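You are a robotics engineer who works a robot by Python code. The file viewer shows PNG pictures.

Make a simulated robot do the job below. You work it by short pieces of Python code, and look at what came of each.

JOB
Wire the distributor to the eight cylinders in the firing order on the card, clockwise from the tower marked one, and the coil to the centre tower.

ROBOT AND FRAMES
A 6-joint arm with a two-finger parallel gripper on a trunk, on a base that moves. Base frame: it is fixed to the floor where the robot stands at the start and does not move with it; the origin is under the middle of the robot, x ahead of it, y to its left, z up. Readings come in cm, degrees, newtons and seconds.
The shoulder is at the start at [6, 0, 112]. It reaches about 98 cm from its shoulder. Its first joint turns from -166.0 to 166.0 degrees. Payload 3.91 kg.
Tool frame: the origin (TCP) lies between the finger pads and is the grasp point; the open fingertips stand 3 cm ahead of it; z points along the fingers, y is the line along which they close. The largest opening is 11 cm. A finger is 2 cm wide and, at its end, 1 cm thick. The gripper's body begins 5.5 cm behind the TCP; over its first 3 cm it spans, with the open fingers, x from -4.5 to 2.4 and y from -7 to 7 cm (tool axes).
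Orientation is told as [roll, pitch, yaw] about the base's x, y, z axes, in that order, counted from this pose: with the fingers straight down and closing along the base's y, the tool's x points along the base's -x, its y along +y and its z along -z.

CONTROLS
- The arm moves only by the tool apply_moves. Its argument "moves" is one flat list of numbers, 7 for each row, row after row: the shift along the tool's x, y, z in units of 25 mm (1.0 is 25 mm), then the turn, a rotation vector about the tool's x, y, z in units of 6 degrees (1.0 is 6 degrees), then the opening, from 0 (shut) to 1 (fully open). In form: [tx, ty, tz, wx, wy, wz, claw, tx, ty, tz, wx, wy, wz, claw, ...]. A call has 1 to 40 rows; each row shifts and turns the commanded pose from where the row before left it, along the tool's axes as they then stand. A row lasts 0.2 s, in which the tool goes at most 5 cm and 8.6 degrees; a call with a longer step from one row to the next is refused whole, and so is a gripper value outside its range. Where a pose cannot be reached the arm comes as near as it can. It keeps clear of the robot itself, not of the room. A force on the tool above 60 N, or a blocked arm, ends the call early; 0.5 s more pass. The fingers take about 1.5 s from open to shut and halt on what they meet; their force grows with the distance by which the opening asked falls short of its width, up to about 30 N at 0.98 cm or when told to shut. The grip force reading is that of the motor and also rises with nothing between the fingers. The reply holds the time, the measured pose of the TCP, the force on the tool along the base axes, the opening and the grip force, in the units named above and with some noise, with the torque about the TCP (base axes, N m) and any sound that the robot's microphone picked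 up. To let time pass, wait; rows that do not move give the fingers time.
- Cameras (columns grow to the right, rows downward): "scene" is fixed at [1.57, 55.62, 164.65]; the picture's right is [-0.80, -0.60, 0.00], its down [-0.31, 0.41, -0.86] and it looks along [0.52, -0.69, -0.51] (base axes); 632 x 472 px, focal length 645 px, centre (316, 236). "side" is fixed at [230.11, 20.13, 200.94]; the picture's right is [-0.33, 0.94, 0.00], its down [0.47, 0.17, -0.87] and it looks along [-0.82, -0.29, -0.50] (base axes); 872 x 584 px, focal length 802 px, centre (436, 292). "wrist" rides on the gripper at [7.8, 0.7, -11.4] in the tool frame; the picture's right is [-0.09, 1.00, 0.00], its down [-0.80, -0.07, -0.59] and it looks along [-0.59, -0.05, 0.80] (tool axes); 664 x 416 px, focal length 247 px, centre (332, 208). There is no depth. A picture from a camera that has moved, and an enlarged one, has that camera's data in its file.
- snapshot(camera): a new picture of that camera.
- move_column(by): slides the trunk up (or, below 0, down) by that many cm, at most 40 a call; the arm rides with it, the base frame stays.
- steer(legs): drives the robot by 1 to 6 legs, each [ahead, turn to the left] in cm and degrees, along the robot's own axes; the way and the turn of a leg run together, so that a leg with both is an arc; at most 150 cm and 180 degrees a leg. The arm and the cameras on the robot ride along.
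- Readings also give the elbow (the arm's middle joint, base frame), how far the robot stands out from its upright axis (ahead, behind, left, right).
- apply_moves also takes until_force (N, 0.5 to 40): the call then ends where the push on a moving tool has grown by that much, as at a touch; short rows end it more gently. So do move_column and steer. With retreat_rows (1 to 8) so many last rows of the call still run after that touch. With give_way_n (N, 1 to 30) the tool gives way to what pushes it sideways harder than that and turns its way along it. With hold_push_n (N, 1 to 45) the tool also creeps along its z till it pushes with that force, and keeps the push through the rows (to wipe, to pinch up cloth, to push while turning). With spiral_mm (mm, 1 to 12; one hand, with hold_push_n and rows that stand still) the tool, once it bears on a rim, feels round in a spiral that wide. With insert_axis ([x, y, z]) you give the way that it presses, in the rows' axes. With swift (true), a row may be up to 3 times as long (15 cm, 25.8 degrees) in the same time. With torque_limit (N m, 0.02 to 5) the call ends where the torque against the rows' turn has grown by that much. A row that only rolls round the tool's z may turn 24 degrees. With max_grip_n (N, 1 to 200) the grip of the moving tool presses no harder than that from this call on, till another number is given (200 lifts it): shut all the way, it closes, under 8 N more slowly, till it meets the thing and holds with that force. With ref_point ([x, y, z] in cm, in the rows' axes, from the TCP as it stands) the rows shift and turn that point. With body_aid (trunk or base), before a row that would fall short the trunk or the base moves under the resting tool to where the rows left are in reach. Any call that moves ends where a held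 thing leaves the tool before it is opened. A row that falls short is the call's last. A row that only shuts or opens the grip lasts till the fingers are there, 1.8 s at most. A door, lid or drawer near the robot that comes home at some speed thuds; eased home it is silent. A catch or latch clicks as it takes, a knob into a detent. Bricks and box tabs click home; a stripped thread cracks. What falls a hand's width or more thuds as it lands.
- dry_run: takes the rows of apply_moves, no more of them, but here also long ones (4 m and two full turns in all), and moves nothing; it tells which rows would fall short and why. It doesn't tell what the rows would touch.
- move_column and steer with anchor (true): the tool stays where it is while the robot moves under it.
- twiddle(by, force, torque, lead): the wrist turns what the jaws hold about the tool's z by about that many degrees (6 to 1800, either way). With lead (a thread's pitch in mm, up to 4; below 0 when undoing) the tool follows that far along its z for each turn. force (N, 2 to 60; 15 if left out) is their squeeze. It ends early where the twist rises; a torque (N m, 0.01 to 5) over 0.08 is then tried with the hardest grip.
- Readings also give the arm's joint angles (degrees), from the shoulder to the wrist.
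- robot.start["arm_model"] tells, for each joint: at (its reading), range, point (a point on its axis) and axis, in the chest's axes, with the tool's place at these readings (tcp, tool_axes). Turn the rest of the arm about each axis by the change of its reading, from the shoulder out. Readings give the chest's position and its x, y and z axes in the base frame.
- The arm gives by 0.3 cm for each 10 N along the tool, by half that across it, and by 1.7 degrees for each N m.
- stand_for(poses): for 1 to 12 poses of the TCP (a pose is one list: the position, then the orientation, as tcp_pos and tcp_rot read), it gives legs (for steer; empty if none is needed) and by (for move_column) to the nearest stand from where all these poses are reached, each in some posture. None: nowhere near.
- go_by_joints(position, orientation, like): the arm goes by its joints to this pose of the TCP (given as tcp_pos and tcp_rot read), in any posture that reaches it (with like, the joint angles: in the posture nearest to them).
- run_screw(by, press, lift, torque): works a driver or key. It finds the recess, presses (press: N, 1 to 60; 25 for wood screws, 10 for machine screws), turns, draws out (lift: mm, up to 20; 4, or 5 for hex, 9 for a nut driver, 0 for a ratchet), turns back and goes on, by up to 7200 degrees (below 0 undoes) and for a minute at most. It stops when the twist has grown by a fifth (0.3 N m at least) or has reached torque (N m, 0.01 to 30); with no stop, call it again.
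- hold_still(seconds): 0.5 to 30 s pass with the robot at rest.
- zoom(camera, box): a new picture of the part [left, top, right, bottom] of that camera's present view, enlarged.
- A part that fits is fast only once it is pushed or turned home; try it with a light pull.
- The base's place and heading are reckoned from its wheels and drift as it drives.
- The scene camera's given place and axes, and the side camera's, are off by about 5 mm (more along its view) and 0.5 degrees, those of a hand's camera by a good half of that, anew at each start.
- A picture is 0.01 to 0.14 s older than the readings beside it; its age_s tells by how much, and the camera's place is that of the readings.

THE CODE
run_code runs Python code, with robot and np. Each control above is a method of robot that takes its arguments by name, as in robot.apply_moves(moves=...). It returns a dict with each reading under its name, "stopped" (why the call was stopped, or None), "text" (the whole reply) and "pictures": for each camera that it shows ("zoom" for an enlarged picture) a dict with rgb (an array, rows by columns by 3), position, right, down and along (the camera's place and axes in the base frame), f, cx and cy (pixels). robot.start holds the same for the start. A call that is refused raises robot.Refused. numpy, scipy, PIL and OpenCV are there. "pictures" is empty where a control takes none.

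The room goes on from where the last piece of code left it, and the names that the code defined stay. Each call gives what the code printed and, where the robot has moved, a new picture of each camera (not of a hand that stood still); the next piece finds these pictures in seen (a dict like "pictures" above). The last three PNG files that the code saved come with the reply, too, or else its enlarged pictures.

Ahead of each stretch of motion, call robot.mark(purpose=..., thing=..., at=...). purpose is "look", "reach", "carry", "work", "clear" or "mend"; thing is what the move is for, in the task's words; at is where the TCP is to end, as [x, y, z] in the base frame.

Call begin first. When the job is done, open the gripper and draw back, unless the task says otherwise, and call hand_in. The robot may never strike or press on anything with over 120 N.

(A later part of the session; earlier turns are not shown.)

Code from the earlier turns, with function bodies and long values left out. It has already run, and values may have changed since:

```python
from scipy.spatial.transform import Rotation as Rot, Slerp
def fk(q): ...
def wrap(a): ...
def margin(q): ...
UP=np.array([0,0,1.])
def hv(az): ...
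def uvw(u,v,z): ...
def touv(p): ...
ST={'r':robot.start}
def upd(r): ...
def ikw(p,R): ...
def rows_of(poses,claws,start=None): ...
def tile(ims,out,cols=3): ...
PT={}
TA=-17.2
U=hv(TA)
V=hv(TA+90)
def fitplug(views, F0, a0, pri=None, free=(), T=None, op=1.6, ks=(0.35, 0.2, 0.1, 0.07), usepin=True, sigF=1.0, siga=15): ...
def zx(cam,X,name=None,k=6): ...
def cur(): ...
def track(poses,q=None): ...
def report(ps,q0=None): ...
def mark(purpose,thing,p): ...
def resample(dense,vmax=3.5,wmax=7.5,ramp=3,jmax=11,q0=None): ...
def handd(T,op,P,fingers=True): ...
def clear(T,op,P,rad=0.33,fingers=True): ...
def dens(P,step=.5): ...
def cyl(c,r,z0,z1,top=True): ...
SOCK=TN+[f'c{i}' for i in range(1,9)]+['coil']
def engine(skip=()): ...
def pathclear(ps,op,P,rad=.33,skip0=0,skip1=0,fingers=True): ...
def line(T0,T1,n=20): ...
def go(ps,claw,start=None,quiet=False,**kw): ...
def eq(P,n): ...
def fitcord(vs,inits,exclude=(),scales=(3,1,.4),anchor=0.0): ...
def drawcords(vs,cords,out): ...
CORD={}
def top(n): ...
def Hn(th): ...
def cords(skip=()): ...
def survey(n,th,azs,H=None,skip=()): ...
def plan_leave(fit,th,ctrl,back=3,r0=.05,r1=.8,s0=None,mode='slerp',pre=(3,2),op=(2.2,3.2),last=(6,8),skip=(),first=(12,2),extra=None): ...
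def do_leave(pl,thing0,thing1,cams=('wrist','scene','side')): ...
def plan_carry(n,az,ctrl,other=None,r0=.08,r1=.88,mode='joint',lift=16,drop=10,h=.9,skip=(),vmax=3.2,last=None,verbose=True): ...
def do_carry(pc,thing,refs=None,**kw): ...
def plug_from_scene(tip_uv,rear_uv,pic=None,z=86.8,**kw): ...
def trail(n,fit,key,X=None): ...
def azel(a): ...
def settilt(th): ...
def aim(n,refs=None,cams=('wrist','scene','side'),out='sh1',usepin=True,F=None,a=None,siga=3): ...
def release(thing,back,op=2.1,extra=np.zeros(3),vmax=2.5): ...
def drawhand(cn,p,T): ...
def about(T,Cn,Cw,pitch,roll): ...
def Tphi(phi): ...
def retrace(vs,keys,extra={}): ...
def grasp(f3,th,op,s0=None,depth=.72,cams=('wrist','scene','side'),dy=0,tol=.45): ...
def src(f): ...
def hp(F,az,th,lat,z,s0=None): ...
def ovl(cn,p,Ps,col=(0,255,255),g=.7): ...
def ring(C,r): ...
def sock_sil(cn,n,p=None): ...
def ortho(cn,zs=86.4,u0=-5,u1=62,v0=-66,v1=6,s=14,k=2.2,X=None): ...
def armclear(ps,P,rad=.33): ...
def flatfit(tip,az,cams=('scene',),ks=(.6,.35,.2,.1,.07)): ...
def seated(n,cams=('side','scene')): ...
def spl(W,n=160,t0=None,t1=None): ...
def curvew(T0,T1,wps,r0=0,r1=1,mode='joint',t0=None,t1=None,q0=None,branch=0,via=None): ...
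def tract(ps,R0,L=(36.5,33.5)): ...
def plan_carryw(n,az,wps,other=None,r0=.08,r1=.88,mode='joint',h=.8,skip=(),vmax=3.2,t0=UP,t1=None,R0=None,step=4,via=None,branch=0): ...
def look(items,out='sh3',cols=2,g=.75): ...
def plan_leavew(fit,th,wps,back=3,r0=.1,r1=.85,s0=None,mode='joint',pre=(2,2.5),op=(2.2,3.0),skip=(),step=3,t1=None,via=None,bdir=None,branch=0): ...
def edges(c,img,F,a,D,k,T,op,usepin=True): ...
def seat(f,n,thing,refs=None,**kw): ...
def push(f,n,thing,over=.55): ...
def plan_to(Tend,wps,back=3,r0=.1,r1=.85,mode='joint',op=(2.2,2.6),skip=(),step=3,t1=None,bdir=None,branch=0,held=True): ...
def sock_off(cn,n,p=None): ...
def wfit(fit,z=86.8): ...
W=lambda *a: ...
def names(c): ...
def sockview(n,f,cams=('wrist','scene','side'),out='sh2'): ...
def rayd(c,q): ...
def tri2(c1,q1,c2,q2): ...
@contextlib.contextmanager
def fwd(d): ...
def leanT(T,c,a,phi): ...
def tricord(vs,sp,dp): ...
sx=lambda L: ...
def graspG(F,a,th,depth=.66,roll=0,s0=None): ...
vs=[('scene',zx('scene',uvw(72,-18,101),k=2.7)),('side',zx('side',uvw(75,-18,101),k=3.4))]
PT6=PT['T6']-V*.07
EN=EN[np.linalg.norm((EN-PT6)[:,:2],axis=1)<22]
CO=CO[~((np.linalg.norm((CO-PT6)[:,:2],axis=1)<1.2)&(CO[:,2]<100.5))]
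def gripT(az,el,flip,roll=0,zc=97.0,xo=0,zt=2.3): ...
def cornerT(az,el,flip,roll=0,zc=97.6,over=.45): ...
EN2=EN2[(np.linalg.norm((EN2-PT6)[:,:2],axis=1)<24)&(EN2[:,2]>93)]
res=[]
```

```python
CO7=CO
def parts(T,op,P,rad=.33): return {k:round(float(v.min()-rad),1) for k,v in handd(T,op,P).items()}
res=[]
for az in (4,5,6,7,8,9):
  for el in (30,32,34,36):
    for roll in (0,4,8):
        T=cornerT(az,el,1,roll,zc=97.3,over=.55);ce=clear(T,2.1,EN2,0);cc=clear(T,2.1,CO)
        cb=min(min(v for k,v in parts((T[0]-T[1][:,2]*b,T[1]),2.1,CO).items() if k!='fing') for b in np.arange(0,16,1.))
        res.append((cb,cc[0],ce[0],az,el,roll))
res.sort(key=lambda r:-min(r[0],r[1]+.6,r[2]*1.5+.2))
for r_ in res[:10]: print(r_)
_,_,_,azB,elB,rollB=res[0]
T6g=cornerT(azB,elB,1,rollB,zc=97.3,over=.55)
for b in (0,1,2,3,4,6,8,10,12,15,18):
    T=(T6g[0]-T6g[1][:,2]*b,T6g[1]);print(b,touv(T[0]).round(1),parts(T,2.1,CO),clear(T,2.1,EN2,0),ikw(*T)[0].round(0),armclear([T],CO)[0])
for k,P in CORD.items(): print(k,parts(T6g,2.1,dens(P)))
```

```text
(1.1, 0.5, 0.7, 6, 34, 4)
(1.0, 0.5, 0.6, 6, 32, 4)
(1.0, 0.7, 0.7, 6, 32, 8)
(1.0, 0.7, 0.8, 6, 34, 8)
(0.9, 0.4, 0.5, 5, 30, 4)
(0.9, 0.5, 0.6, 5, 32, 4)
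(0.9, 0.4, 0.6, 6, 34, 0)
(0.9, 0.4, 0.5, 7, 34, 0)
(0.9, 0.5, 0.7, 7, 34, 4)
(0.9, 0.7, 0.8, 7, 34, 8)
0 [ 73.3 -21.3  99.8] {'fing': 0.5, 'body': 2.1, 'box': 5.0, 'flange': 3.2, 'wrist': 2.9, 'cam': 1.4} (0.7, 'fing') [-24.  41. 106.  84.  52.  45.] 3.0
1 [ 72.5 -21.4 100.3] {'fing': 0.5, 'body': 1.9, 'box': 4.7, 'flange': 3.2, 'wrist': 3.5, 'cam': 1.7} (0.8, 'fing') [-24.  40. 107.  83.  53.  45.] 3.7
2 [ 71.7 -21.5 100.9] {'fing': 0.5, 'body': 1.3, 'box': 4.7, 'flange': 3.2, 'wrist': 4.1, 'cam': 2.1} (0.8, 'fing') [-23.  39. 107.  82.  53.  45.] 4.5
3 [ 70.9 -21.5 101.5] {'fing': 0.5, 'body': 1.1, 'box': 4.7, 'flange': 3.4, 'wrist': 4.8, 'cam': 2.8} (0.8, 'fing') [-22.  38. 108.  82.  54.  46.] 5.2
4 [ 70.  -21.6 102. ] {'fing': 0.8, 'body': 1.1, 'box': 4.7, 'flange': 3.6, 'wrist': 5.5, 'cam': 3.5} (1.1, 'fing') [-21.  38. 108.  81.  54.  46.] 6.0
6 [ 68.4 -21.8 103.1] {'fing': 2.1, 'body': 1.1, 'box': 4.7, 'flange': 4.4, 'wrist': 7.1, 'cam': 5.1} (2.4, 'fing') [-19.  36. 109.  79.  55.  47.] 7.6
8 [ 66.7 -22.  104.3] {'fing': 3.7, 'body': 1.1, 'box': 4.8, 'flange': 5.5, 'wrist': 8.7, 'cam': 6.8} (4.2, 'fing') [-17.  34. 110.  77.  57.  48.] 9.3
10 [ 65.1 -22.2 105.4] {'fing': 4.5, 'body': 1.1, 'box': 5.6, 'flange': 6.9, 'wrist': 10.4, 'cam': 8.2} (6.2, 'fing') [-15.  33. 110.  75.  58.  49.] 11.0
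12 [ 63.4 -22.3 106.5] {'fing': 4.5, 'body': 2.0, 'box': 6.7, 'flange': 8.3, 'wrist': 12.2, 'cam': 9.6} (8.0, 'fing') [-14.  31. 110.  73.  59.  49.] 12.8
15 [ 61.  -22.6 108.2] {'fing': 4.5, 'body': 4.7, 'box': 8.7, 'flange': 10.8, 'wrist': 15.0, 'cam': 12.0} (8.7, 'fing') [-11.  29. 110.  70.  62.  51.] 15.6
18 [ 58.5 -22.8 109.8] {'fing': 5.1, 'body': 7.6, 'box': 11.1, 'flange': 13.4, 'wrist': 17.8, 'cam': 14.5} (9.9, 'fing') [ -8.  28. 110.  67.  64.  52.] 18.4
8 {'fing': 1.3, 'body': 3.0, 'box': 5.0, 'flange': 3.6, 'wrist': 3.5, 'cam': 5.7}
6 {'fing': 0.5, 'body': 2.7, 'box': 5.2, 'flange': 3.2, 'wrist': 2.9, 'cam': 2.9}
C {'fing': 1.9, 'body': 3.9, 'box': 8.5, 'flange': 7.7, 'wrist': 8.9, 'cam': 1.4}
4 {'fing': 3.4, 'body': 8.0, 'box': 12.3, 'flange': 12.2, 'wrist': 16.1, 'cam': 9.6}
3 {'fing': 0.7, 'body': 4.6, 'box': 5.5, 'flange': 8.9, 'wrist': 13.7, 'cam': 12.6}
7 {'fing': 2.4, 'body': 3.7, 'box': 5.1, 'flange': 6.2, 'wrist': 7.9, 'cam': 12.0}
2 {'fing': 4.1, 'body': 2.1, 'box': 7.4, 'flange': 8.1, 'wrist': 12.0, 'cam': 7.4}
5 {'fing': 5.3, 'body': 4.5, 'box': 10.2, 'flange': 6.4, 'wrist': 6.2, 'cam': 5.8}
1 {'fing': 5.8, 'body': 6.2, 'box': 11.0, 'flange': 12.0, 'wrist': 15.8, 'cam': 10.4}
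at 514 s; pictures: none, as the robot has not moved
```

```python
T6g=cornerT(6,33,1,5,zc=97.3,over=.55);zl=T6g[1][:,2]
Tm=(T6g[0]-zl*17,T6g[1]);Ts=(T6g[0]-zl*3,T6g[1]);T0=cur()
d=curvew(T0,Tm,[uvw(72,5,112),uvw(55,-2,115.5),uvw(49.5,-14,115.5),uvw(52.5,-22,113.5)],.0,.9,'joint',t0=-U+UP*.15,t1=zl)
psA=resample(d[:-1]+line(Tm,(T6g[0]-zl*13,T6g[1]),10),3.6);okA=report(psA)
psB=resample(line(psA[-1],Ts,30),1.4,ramp=2)
opsA=np.interp(np.arange(len(psA)),[0,len(psA)*.7],[8,2.1])
Q=track(psA)
for i in range(0,len(psA),2):
    T=psA[i];z=azel(T[1][:,2]);print(touv(T[0]).round(0),'cam',touv(T[0]+T[1]@np.array([8.5,.7,-12.3])).round(0),round(wrap(z[0]-TA)),round(z[1]),Q[i].round(0),clear(T,opsA[i],cords()),clear(T,opsA[i],engine(),0))
print(armclear(psA+psB,cords()),len(psB),pathclear(psB,2.1,CO),pathclear(psB,2.1,EN2,0))
print(robot.dry_run(moves=rows_of(psA+[Ts],np.r_[opsA,2.1]/11,start=T0))['text'])
```

```text
rows 30 margin 23.0 min|q5| 60.8 max dq [6. 3. 3. 7. 5. 5.] end [-12.  31. 111.  73.  61.  50.]
[ 89.   8. 109.] cam [ 95.  21. 106.] -111 -21 [-91.  45.  86. -60.  92. 135.] (16.0, 'fing') (15.6, 'fing')
[ 84.   8. 110.] cam [ 91.  21. 108.] -120 -26 [-89.  40.  91. -52.  92. 132.] (15.9, 'fing') (15.3, 'fing')
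[ 79.   7. 111.] cam [ 88.  19. 111.] -134 -34 [-84.  35.  96. -41.  91. 125.] (16.4, 'fing') (17.2, 'fing')
[ 74.   6. 112.] cam [ 85.  16. 114.] -150 -42 [-78.  30.  99. -30.  91. 118.] (15.1, 'fing') (16.0, 'fing')
[ 70.   5. 112.] cam [ 82.  12. 117.] -169 -48 [-70.  25. 103. -20.  90. 111.] (14.9, 'fing') (16.5, 'fing')
[ 66.   3. 113.] cam [ 78.   8. 120.] 169 -53 [-61.  20. 106. -10.  89. 103.] (12.0, 'body') (15.8, 'fing')
[ 62.   2. 114.] cam [ 74.   4. 123.] 143 -56 [-51.  16. 110.  -1.  88.  95.] (8.6, 'body') (14.9, 'fing')
[ 58.   0. 115.] cam [ 68.  -1. 126.] 116 -57 [-40.  13. 113.   8.  87.  86.] (6.8, 'body') (14.7, 'fing')
[ 55.  -2. 116.] cam [ 62.  -6. 128.] 90 -55 [-28.  11. 115.  16.  86.  77.] (7.9, 'body') (14.8, 'fing')
[ 52.  -6. 116.] cam [ 56. -11. 129.] 67 -51 [-16.  12. 115.  24.  86.  69.] (8.8, 'fing') (15.1, 'fing')
[ 50. -10. 116.] cam [ 51. -15. 130.] 46 -46 [ -7.  14. 114.  33.  84.  63.] (8.7, 'fing') (15.8, 'fing')
[ 50. -15. 115.] cam [ 47. -20. 129.] 27 -40 [ -1.  18. 112.  44.  81.  59.] (8.7, 'fing') (15.8, 'fing')
[ 52. -21. 114.] cam [ 47. -24. 128.] 10 -34 [ -0.  23. 110.  58.  74.  56.] (7.8, 'fing') (13.9, 'fing')
[ 57. -23. 110.] cam [ 52. -25. 124.] 6 -33 [ -6.  28. 110.  67.  66.  52.] (5.3, 'fing') (9.4, 'fing')
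[ 62. -23. 107.] cam [ 56. -25. 121.] 6 -33 [-11.  31. 111.  72.  62.  50.] (3.9, 'body') (7.5, 'fing')
(5.4, 38) 9 ((0.6, 'fing'), 8) ((0.8, 'fing'), 7)
every row is in reach
at 514 s; pictures: scene, wrist, side
```

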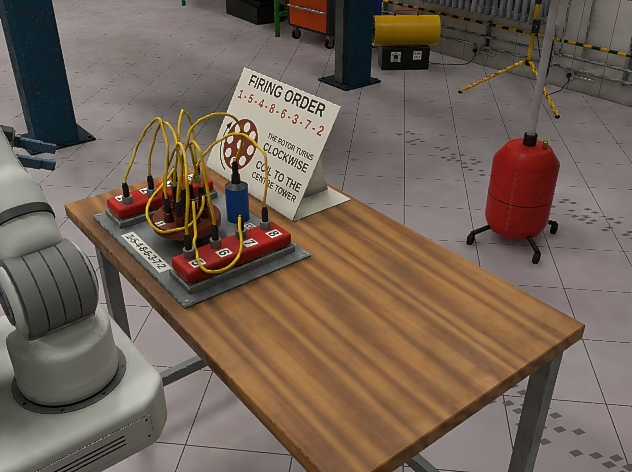

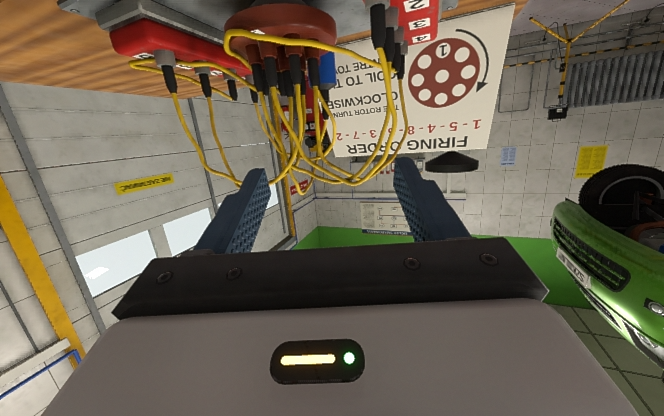

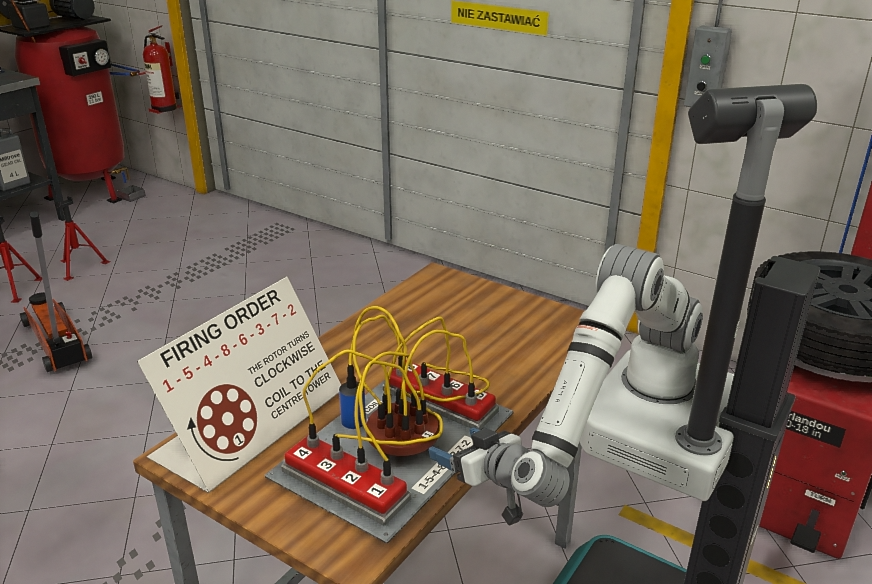

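```python
mark('mend','lead for cylinder 6, distributor end',T6g[0])
r=go(psA,opsA/11,start=T0)
pw=robot.snapshot(camera='wrist')['pictures']['wrist']
drawcords([('wrist',pw),('side',zx('side',uvw(66,-22,105),k=4))],CORD,'sh2')
ims=seated('T6',('wrist','side'));tile(ims,'sh1');seated('T3',('wrist','side'));seated('T8',('wrist','side'))
```

```text
t 520.4 stop None err [ 0.17  0.02 -0.02] [-0.03 -0.49 -0.19] F [0.3, 0.6, -0.3] Tq [-0.01, 0.0, -0.01] open 2.05 0.1 None
T6 [ 0.14 -0.03  0.24] [0.3 0.7] [78, 34]
T3 [ 0.15 -0.04  0.11] [-1.2  0.5] [83, 57]
T8 [ 0.13 -0.07  0.1 ] [0.4 1.7] [59, 76]
at 520 s; pictures: scene, wrist, side, sh2.png, sh1.png
```

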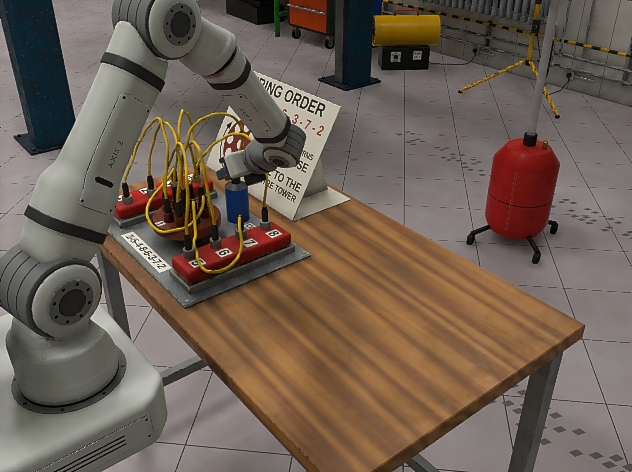

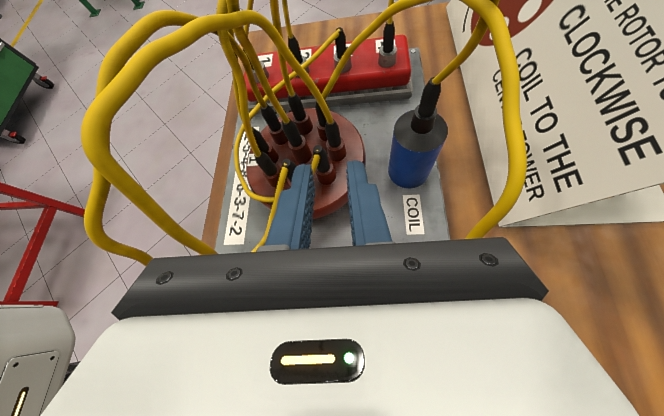

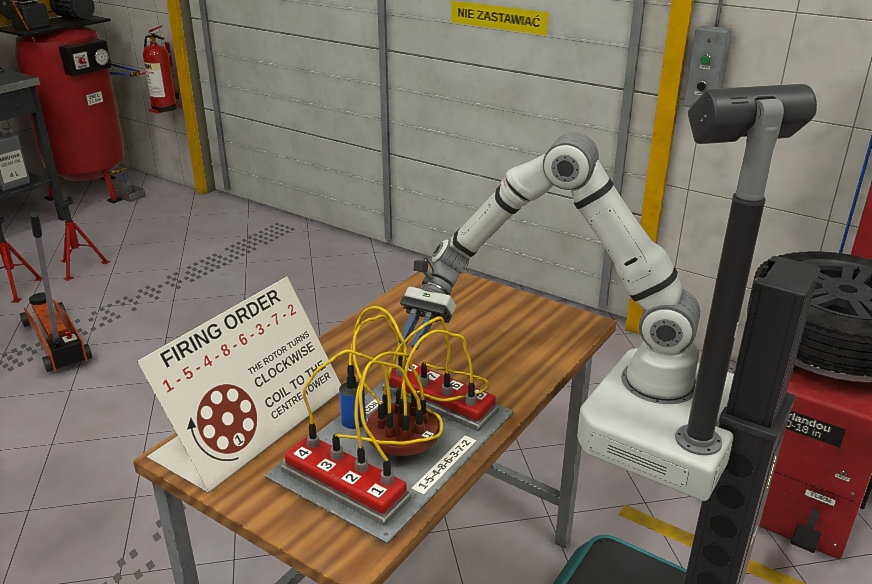

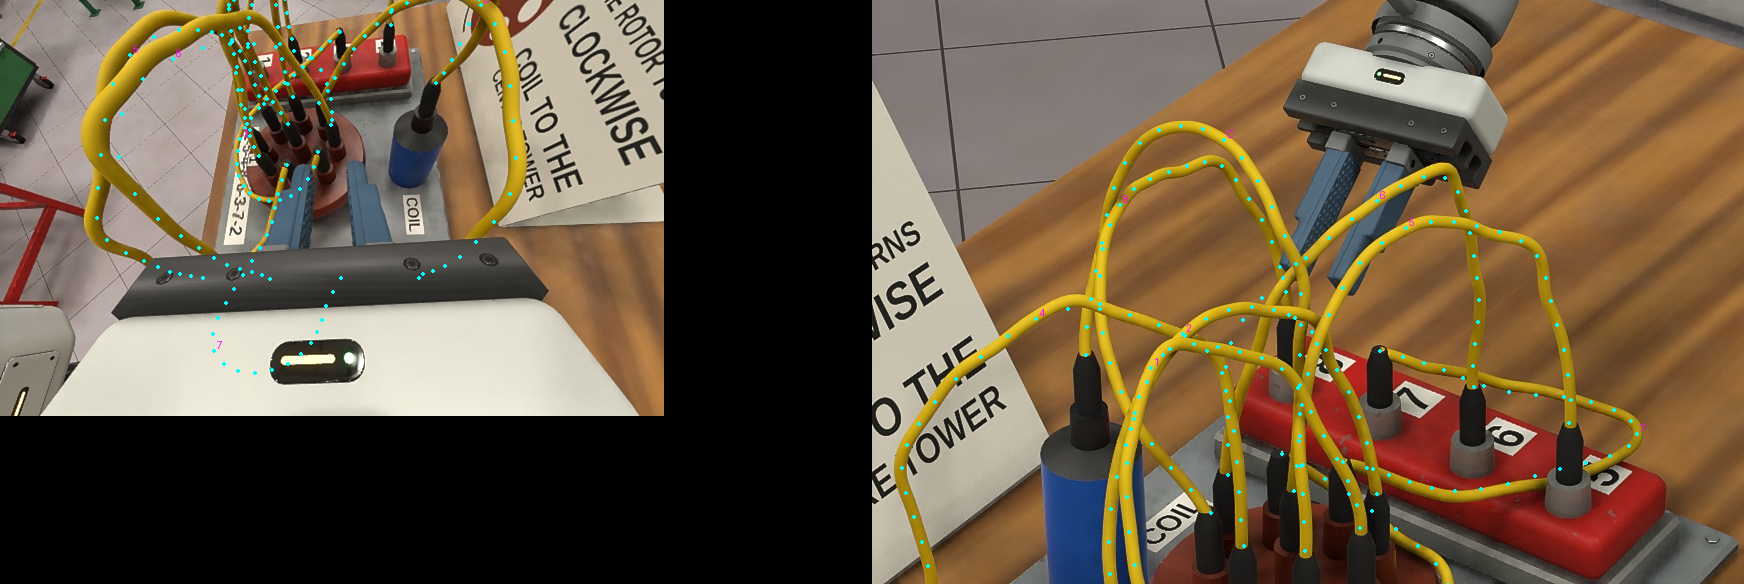

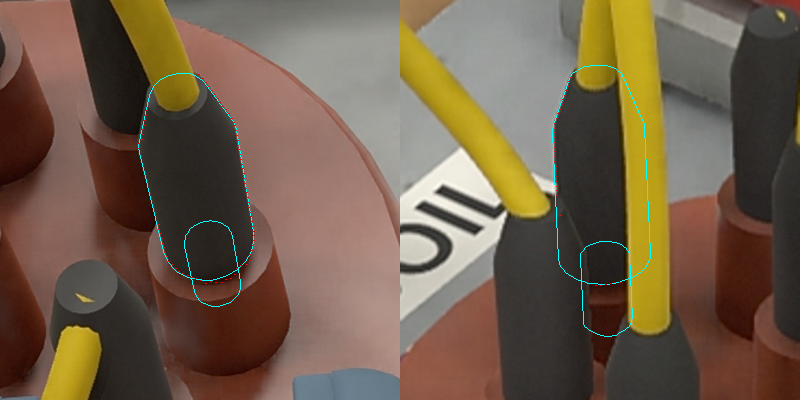

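```python
vw=[('wrist',pw),vs[0],vs[1]]
for k in ('6','8'):
    P=fitcord(vw,[CORD[k]],scales=(.4,),anchor=1.0)[0];print(k,np.abs(P-CORD[k]).max(0).round(2));CORD[k]=P
CO=cords();CO=CO[~((np.linalg.norm((CO-PT6)[:,:2],axis=1)<1.2)&(CO[:,2]<100.5))]
cl=[min(parts(T,2.1,CO).values()) for T in psB+[T6g]];print(cl,parts(T6g,2.1,CO))
if min(cl)>.25:
    r=go(psB,2.1/11,start=ST['cmd'],until_force=3)
    ims=seated('T6',('wrist','side'));g3=seated('T3',('wrist','side'));tile(ims,'sh1')
    look([('wrist',PT6+UP*3,3),('scene',uvw(69,-22,102),5),('side',uvw(69,-22,103),5)])
```

```text
6 [0.47 0.32 0.48]
8 [0.14 0.13 0.09]
[2.4, 1.6, 1.2, 1.0, 1.0, 1.0, 1.0, 0.8, 0.7, 0.6] {'fing': 0.6, 'body': 2.2, 'box': 4.9, 'flange': 3.3, 'wrist': 2.9, 'cam': 1.6}
t 524.9 stop None err [ 0.14 -0.17 -0.04] [-0.09 -0.44 -0.09] F [0.5, 0.9, -0.6] Tq [0.04, 0.01, 0.03] open 2.05 0.0 None
T6 [ 0.04 -0.18  0.13] [0.4 0.2] [71, 32]
T3 [ 0.05 -0.18 -0.03] [1.7 0. ] [73, 53]
at 525 s; pictures: scene, wrist, side, sh1.png, sh3.png
```

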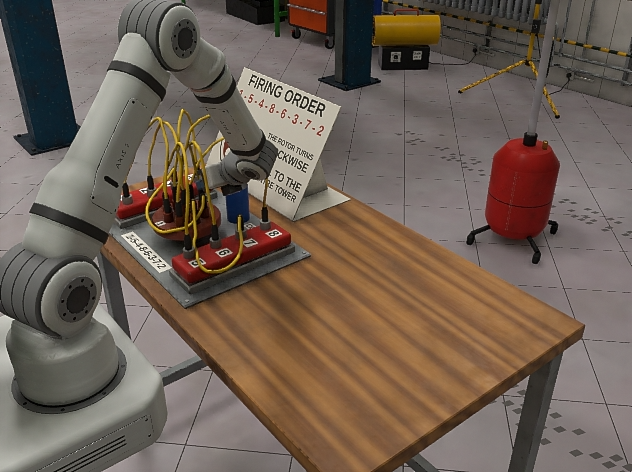

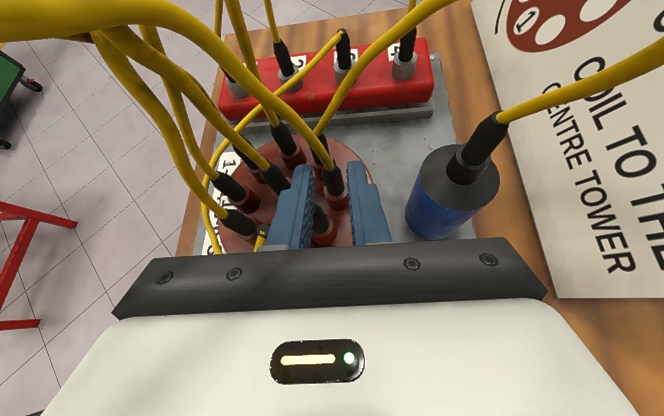

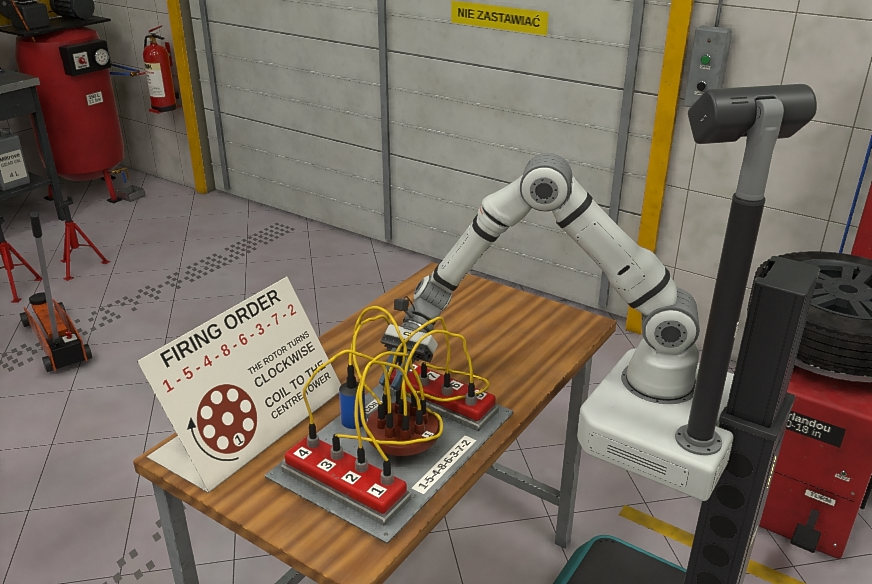

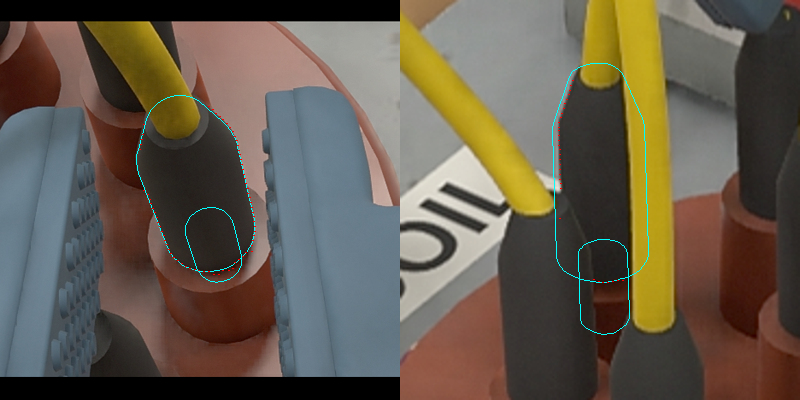

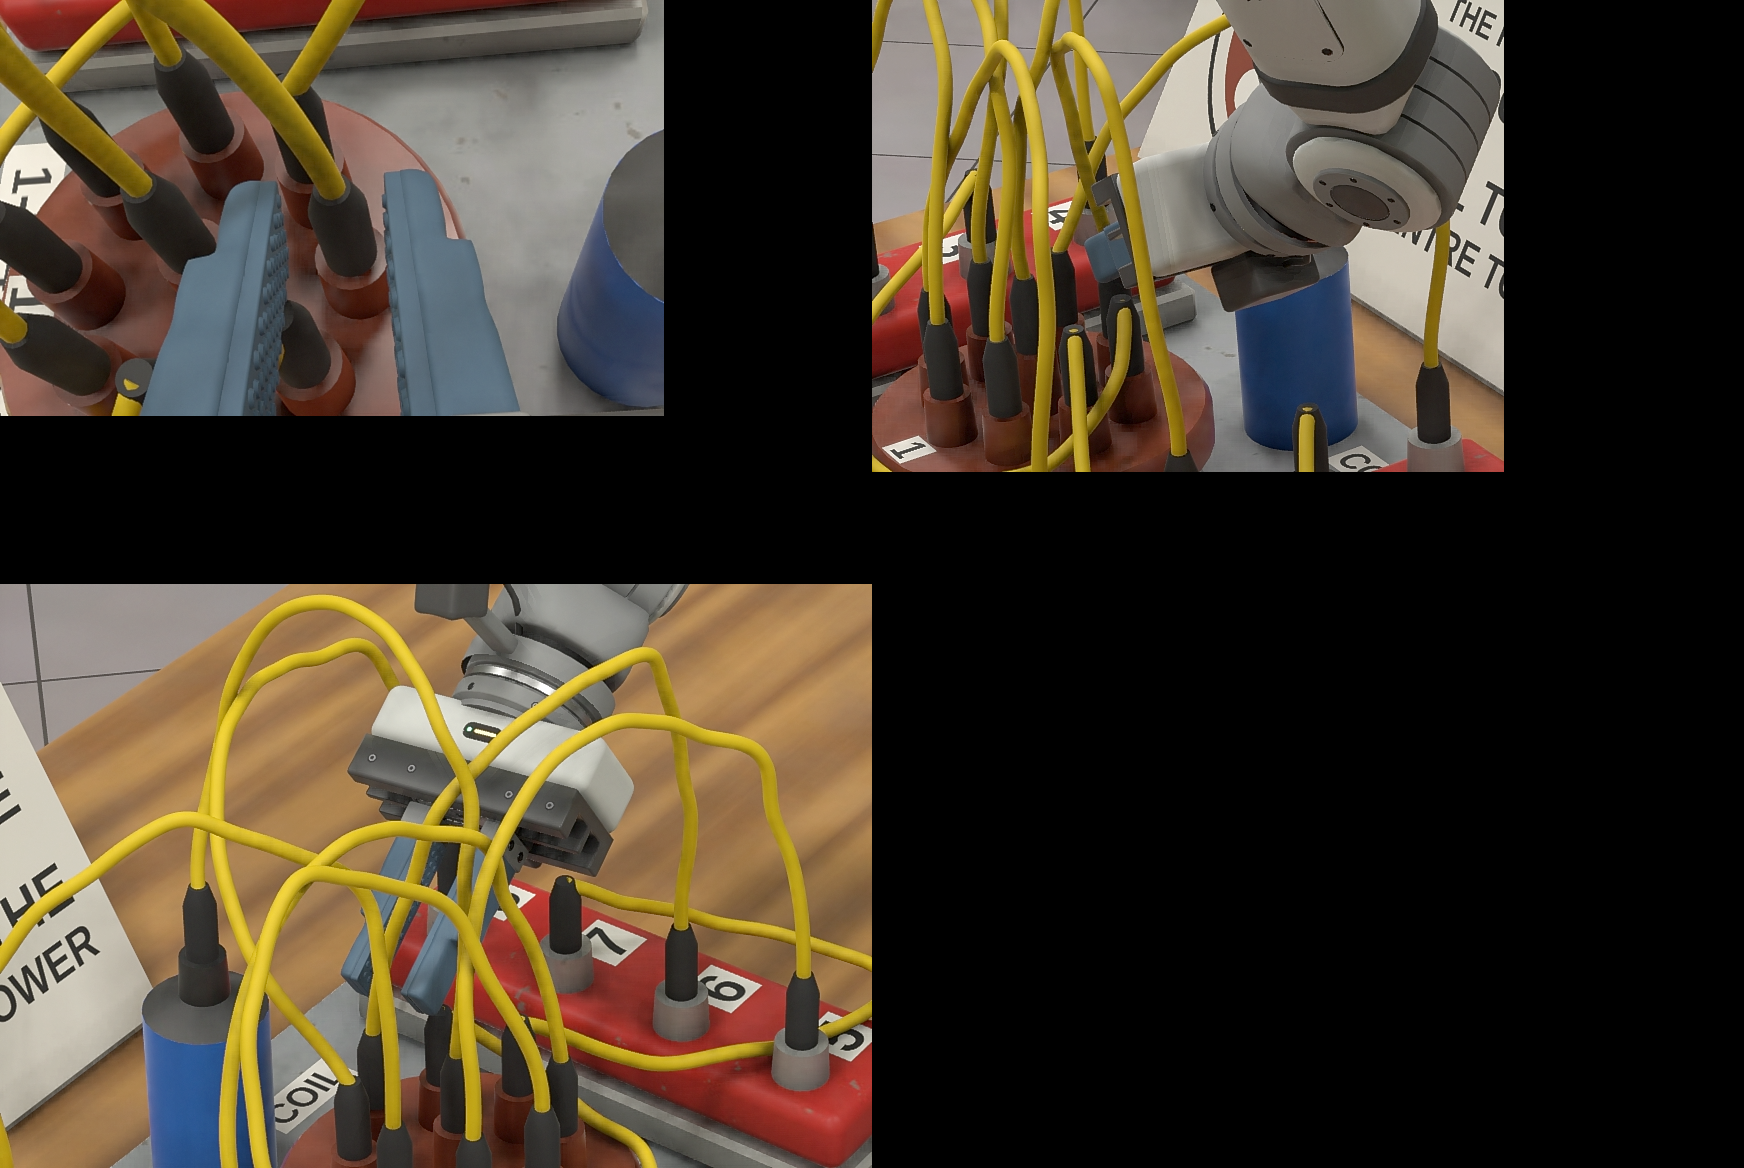

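```python
Tr=cur();Pm=PT['T6']+np.array([.04,-.18,-.03])+UP*2.7
mv=Tr[1].T@(Pm-Tr[0])-T6g[1].T@(PT6+UP*2.7-T6g[0]);print(mv)
Tc=ST['cmd'];Tg=(Tc[0]+Tc[1]@mv,Tc[1])
r=go(resample(line(Tc,Tg,20),.9,ramp=2),2.1/11,start=Tc,until_force=3)
if not r['stopped']:
    r=upd(robot.apply_moves(moves=[0,0,0,0,0,0,0]));print('open',r['opening'],r['grip_force'],r['ft_force'])
    if r['opening']>1.1 and np.linalg.norm(r['ft_force'])<8:
        ps=[(Tg[0]-UP*s,Tg[1]) for s in (.15,.3,.45,.6,.72,.8)]
        r=go(ps,0,start=Tg,until_force=18)
        ims=seated('T6',('side',));seated('T8',('side',));tile(ims,'sh1')
        look([('wrist',PT6+UP*2,5),('side',PT6+UP*2,6)])
```

```text
[-0.09 -0.04  2.91]
t 526.5 stop None err [ 0.19 -0.03 -0.04] [-0.04 -0.46 -0.09] F [0.7, -0.7, -0.1] Tq [0.02, 0.01, -0.02] open 2.05 0.2 None
open 1.36 29.9 [-0.1, -0.4, 1.2]
t 528.8 stop None err [ 0.04 -0.03  0.53] [-0.23 -0.99 -0.06] F [1.2, 0.0, 13.2] Tq [0.01, -0.23, -0.01] open 1.36 29.7 None
T6 [-0.    0.01 -0.11] [7.1 4. ] [29]
T8 [ 0.   -0.13 -0.04] [2.2 2.3] [77]
at 529 s; pictures: scene, wrist, side, sh1.png, sh3.png
```

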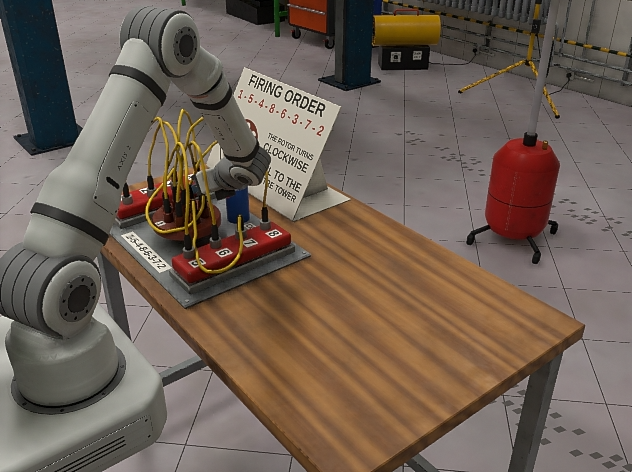

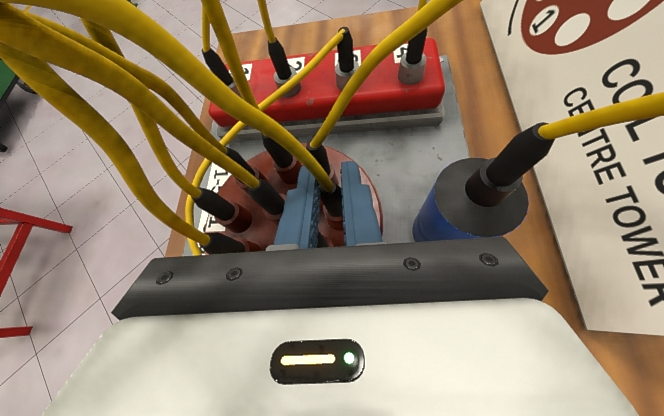

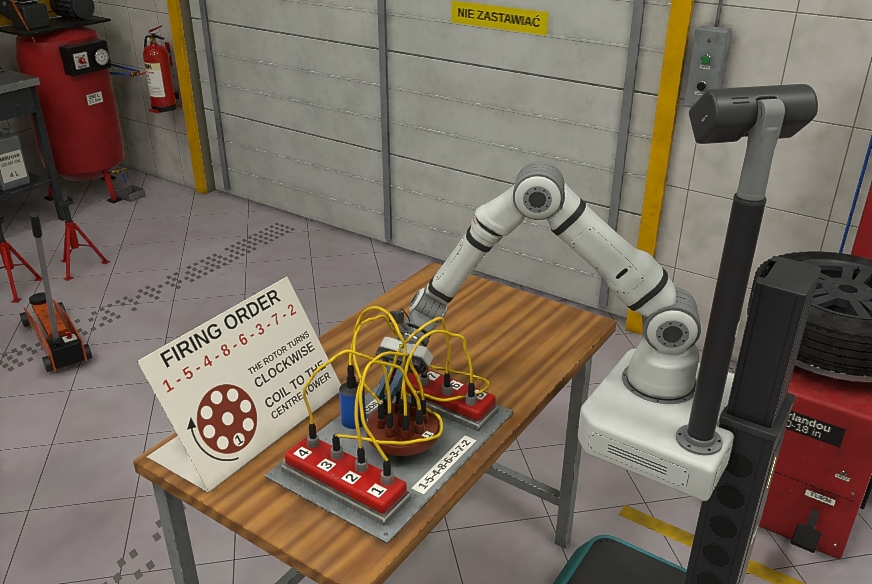

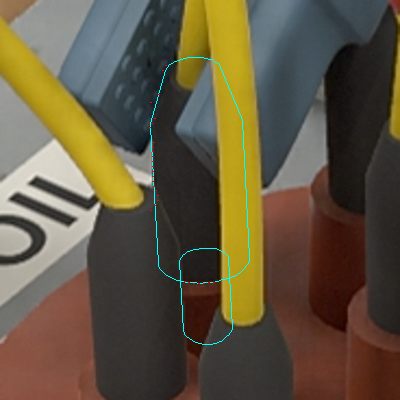

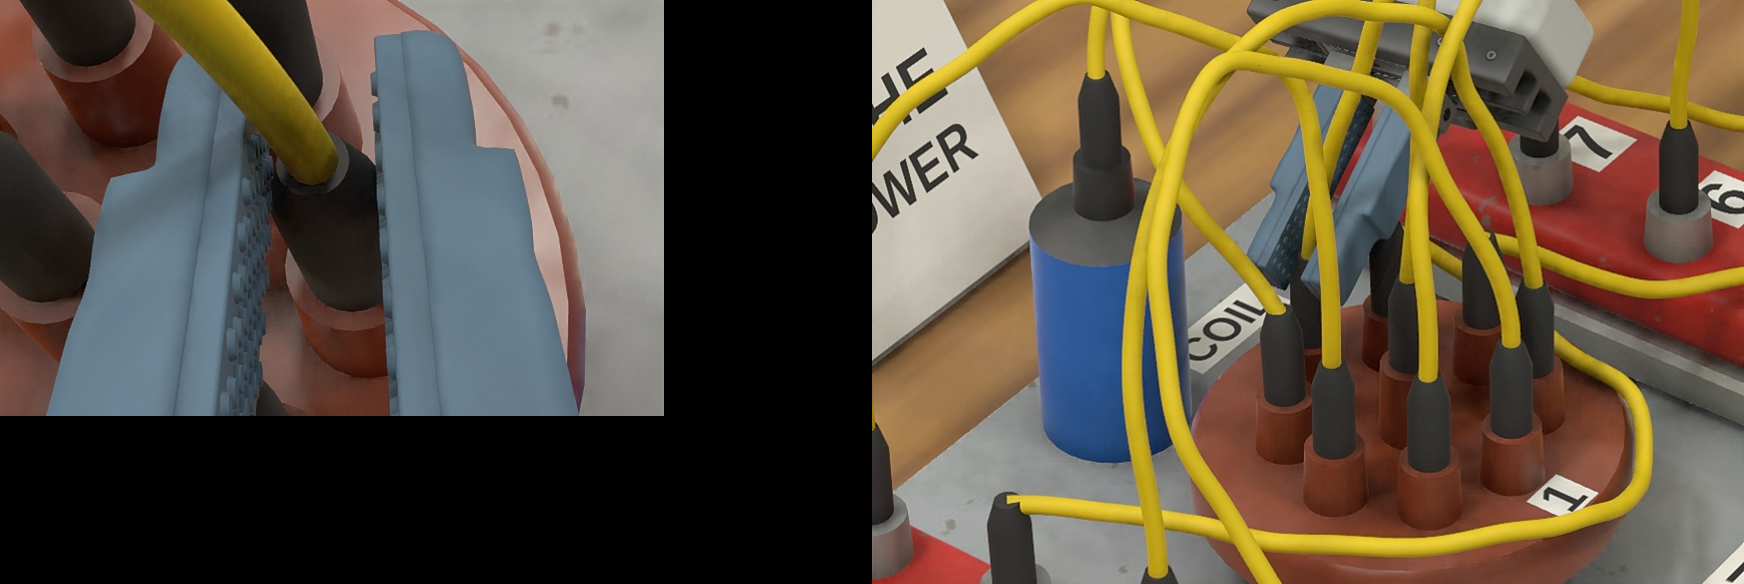

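```python
def seated2(n,cams):
    T=cur();vs_=[(cn,zx(cn,PT[n]+UP*1.5,k=6)) for cn in cams]
    f=fitplug(vs_,PT[n].copy()-V*.07,-UP,T=T,op=ST['r']['opening'],usepin=False,ks=(.25,.15,.07),siga=.6);print(n,(f['F']-PT[n]).round(2),np.degrees(f['a'][:2]).round(1),f['n']);return f
g6=seated2('T6',('wrist','side'));g4=seated2('T4',('side',));tile(g6['ims'],'sh1')
if g6['F'][2]-PT['T6'][2]<.08:
    Tc=ST['cmd'];Trel=(Tc[0]+UP*.55,Tc[1])
    Tout=(Tg[0]-zl*13,Tg[1]);Tfin=(Tg[0]-zl*25+UP*3,Tg[1])
    mark('clear','lead for cylinder 6, distributor end',Tfin[0])
    go([Trel,Trel],[0,2.1/11],start=Tc)
    psC=resample(line(Trel,(Tg[0]-zl*1.5,Tg[1]),6)[:-1]+line((Tg[0]-zl*1.5,Tg[1]),Tout,30),1.4,ramp=2)
    r=go(psC,2.1/11,start=Trel,until_force=3)
```

```text
T6 [-0.04 -0.07 -0.04] [-0.3 -1.3] [44, 25]
T4 [-2.04 -0.88 -1.81] [ 0.3 -0.8] [94]
t 529.7 stop None err [ 0.14 -0.02 -0.09] [ 0.02 -0.31  0.01] F [-0.2, 0.2, 0.4] Tq [0.0, 0.02, -0.01] open 2.05 0.0 None
t 535.5 stop None err [-0.03 -0.11 -0.1 ] [-0.2  -0.27 -0.06] F [0.1, -0.4, -0.4] Tq [-0.02, -0.02, 0.02] open 2.05 0.1 None
at 536 s; pictures: scene, wrist, side, sh1.png
```

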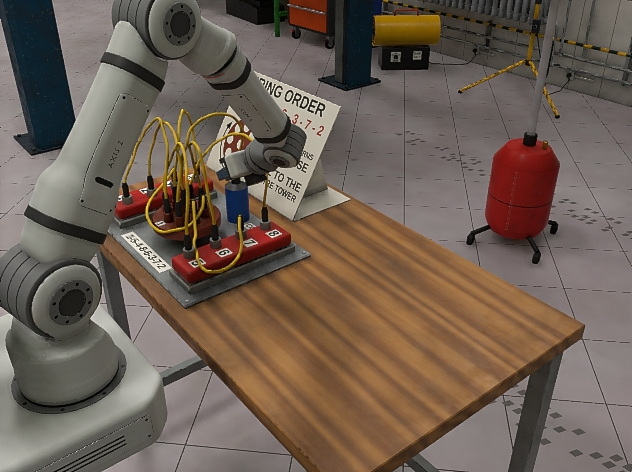

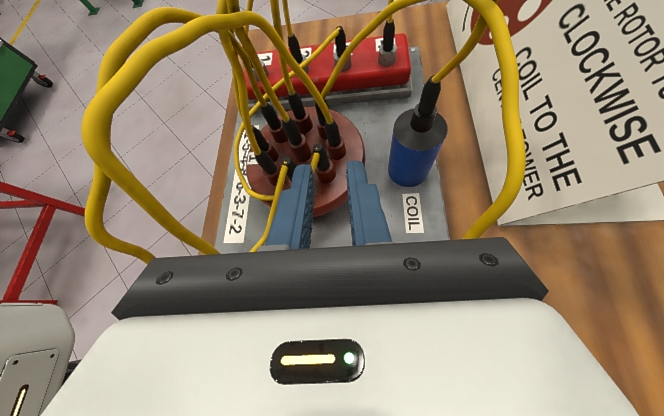

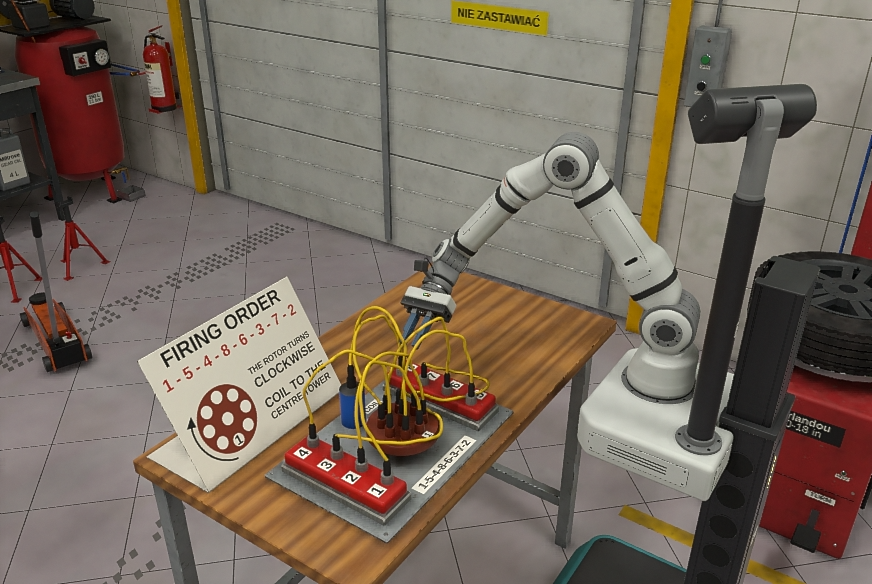

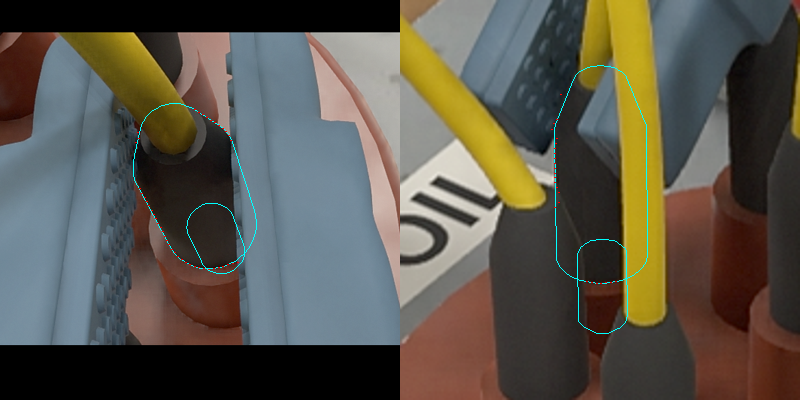

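```python
for n in ('T6','T3','T8','TC','T7','T2','T4'): seated(n,('wrist','side'))
psD=resample(line(ST['cmd'],Tfin,30));opsD=np.interp(np.arange(len(psD)),[0,1,len(psD)-1],[2.1,2.5,10])
print([clear(T,o,cords()) for T,o in zip(psD,opsD)])
if report(psD): r=go(psD,opsD/11,start=ST['cmd'])
for n in ['T1','T5','T4','T8','T6','T3','T7','T2','TC','c1','c2','c3','c4','c5','c6','c7','c8','coil']: seated(n,('side','scene'))
look([('side',uvw(75,-18,101),3.2),('scene',uvw(72,-18,101),2.6)])
look([('side',uvw(75,-17,97),6),('wrist',uvw(75,-18,96),5)],out='sh2',g=.6)
```

```text
T6 [ 0.   -0.13 -0.05] [ 1.4 -0.7] [77, 31]
T3 [-0.02 -0.14 -0.  ] [-0.7  0.1] [82, 58]
T8 [-0.02 -0.17 -0.04] [1.7 1.6] [62, 77]
TC [-0.02 -0.12  0.02] [-1.  -0.7] [88, 35]
T7 [-0.01 -0.12 -0.04] [-1.  -0.4] [41, 45]
T2 [-0.   -0.13 -0.05] [ 1.1 -0.3] [82, 47]
T4 [ 0.   -0.12 -0.05] [ 1.2 -0.2] [103, 84]
[(3.7, 'body'), (4.3, 'fing'), (4.2, 'fing'), (4.3, 'fing'), (5.7, 'fing'), (7.0, 'fing'), (7.7, 'fing')]
rows 7 margin 36.1 min|q5| 61.5 max dq [3. 2. 1. 3. 3. 2.] end [ -0.  22. 107.  61.  73.  58.]
t 537.4 stop None err [ 0.05 -0.04 -0.14] [-0.29 -0.19  0.16] F [0.3, -0.3, 0.4] Tq [-0.02, 0.0, 0.0] open 10.0 0.0 None
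T1 [-0.01 -0.1  -0.06] [-2.3 -0.1] [74, 90]
T5 [-0.01 -0.09 -0.06] [-1.1 -1. ] [96, 82]
T4 [ 0.   -0.09 -0.05] [-0.  -0.6] [89, 55]
T8 [ 0.03 -0.11 -0.01] [0.6 1.9] [77, 54]
T6 [-0.05 -0.04 -0.05] [-1.2 -0.1] [33, 74]
T3 [ 0.03 -0.08 -0.03] [-0.4  0.7] [57, 72]
T7 [ 0.02 -0.07 -0.02] [-0.6 -0.3] [44, 82]
T2 [ 0.04 -0.1  -0.04] [2.1 0.1] [47, 101]
TC [ 0.   -0.08  0.02] [-0.  -1.1] [37, 58]
c1 [ 0.02  0.01 -0.02] [-0.9 -0.3] [93, 106]
c2 [ 0.03  0.   -0.01] [-0.   0.3] [98, 105]
c3 [0.05 0.   0.03] [-0.3  0.7] [97, 57]
c4 [0.03 0.02 0.09] [ 0.6 -0.1] [99, 33]
c5 [ 0.   -0.02 -0.03] [-0.1 -0. ] [97, 84]
c6 [ 0.   -0.02 -0.02] [0.  0.7] [100, 101]
c7 [-0.   -0.01 -0.01] [-0.2  0.2] [98, 102]
c8 [ 0.    0.02 -0.01] [-0.3  0.7] [27, 105]
coil [ 0.02  0.01 -0.01] [ 0.1 -0.1] [92, 105]
at 537 s; pictures: scene, wrist, side, sh3.png, sh2.png
```

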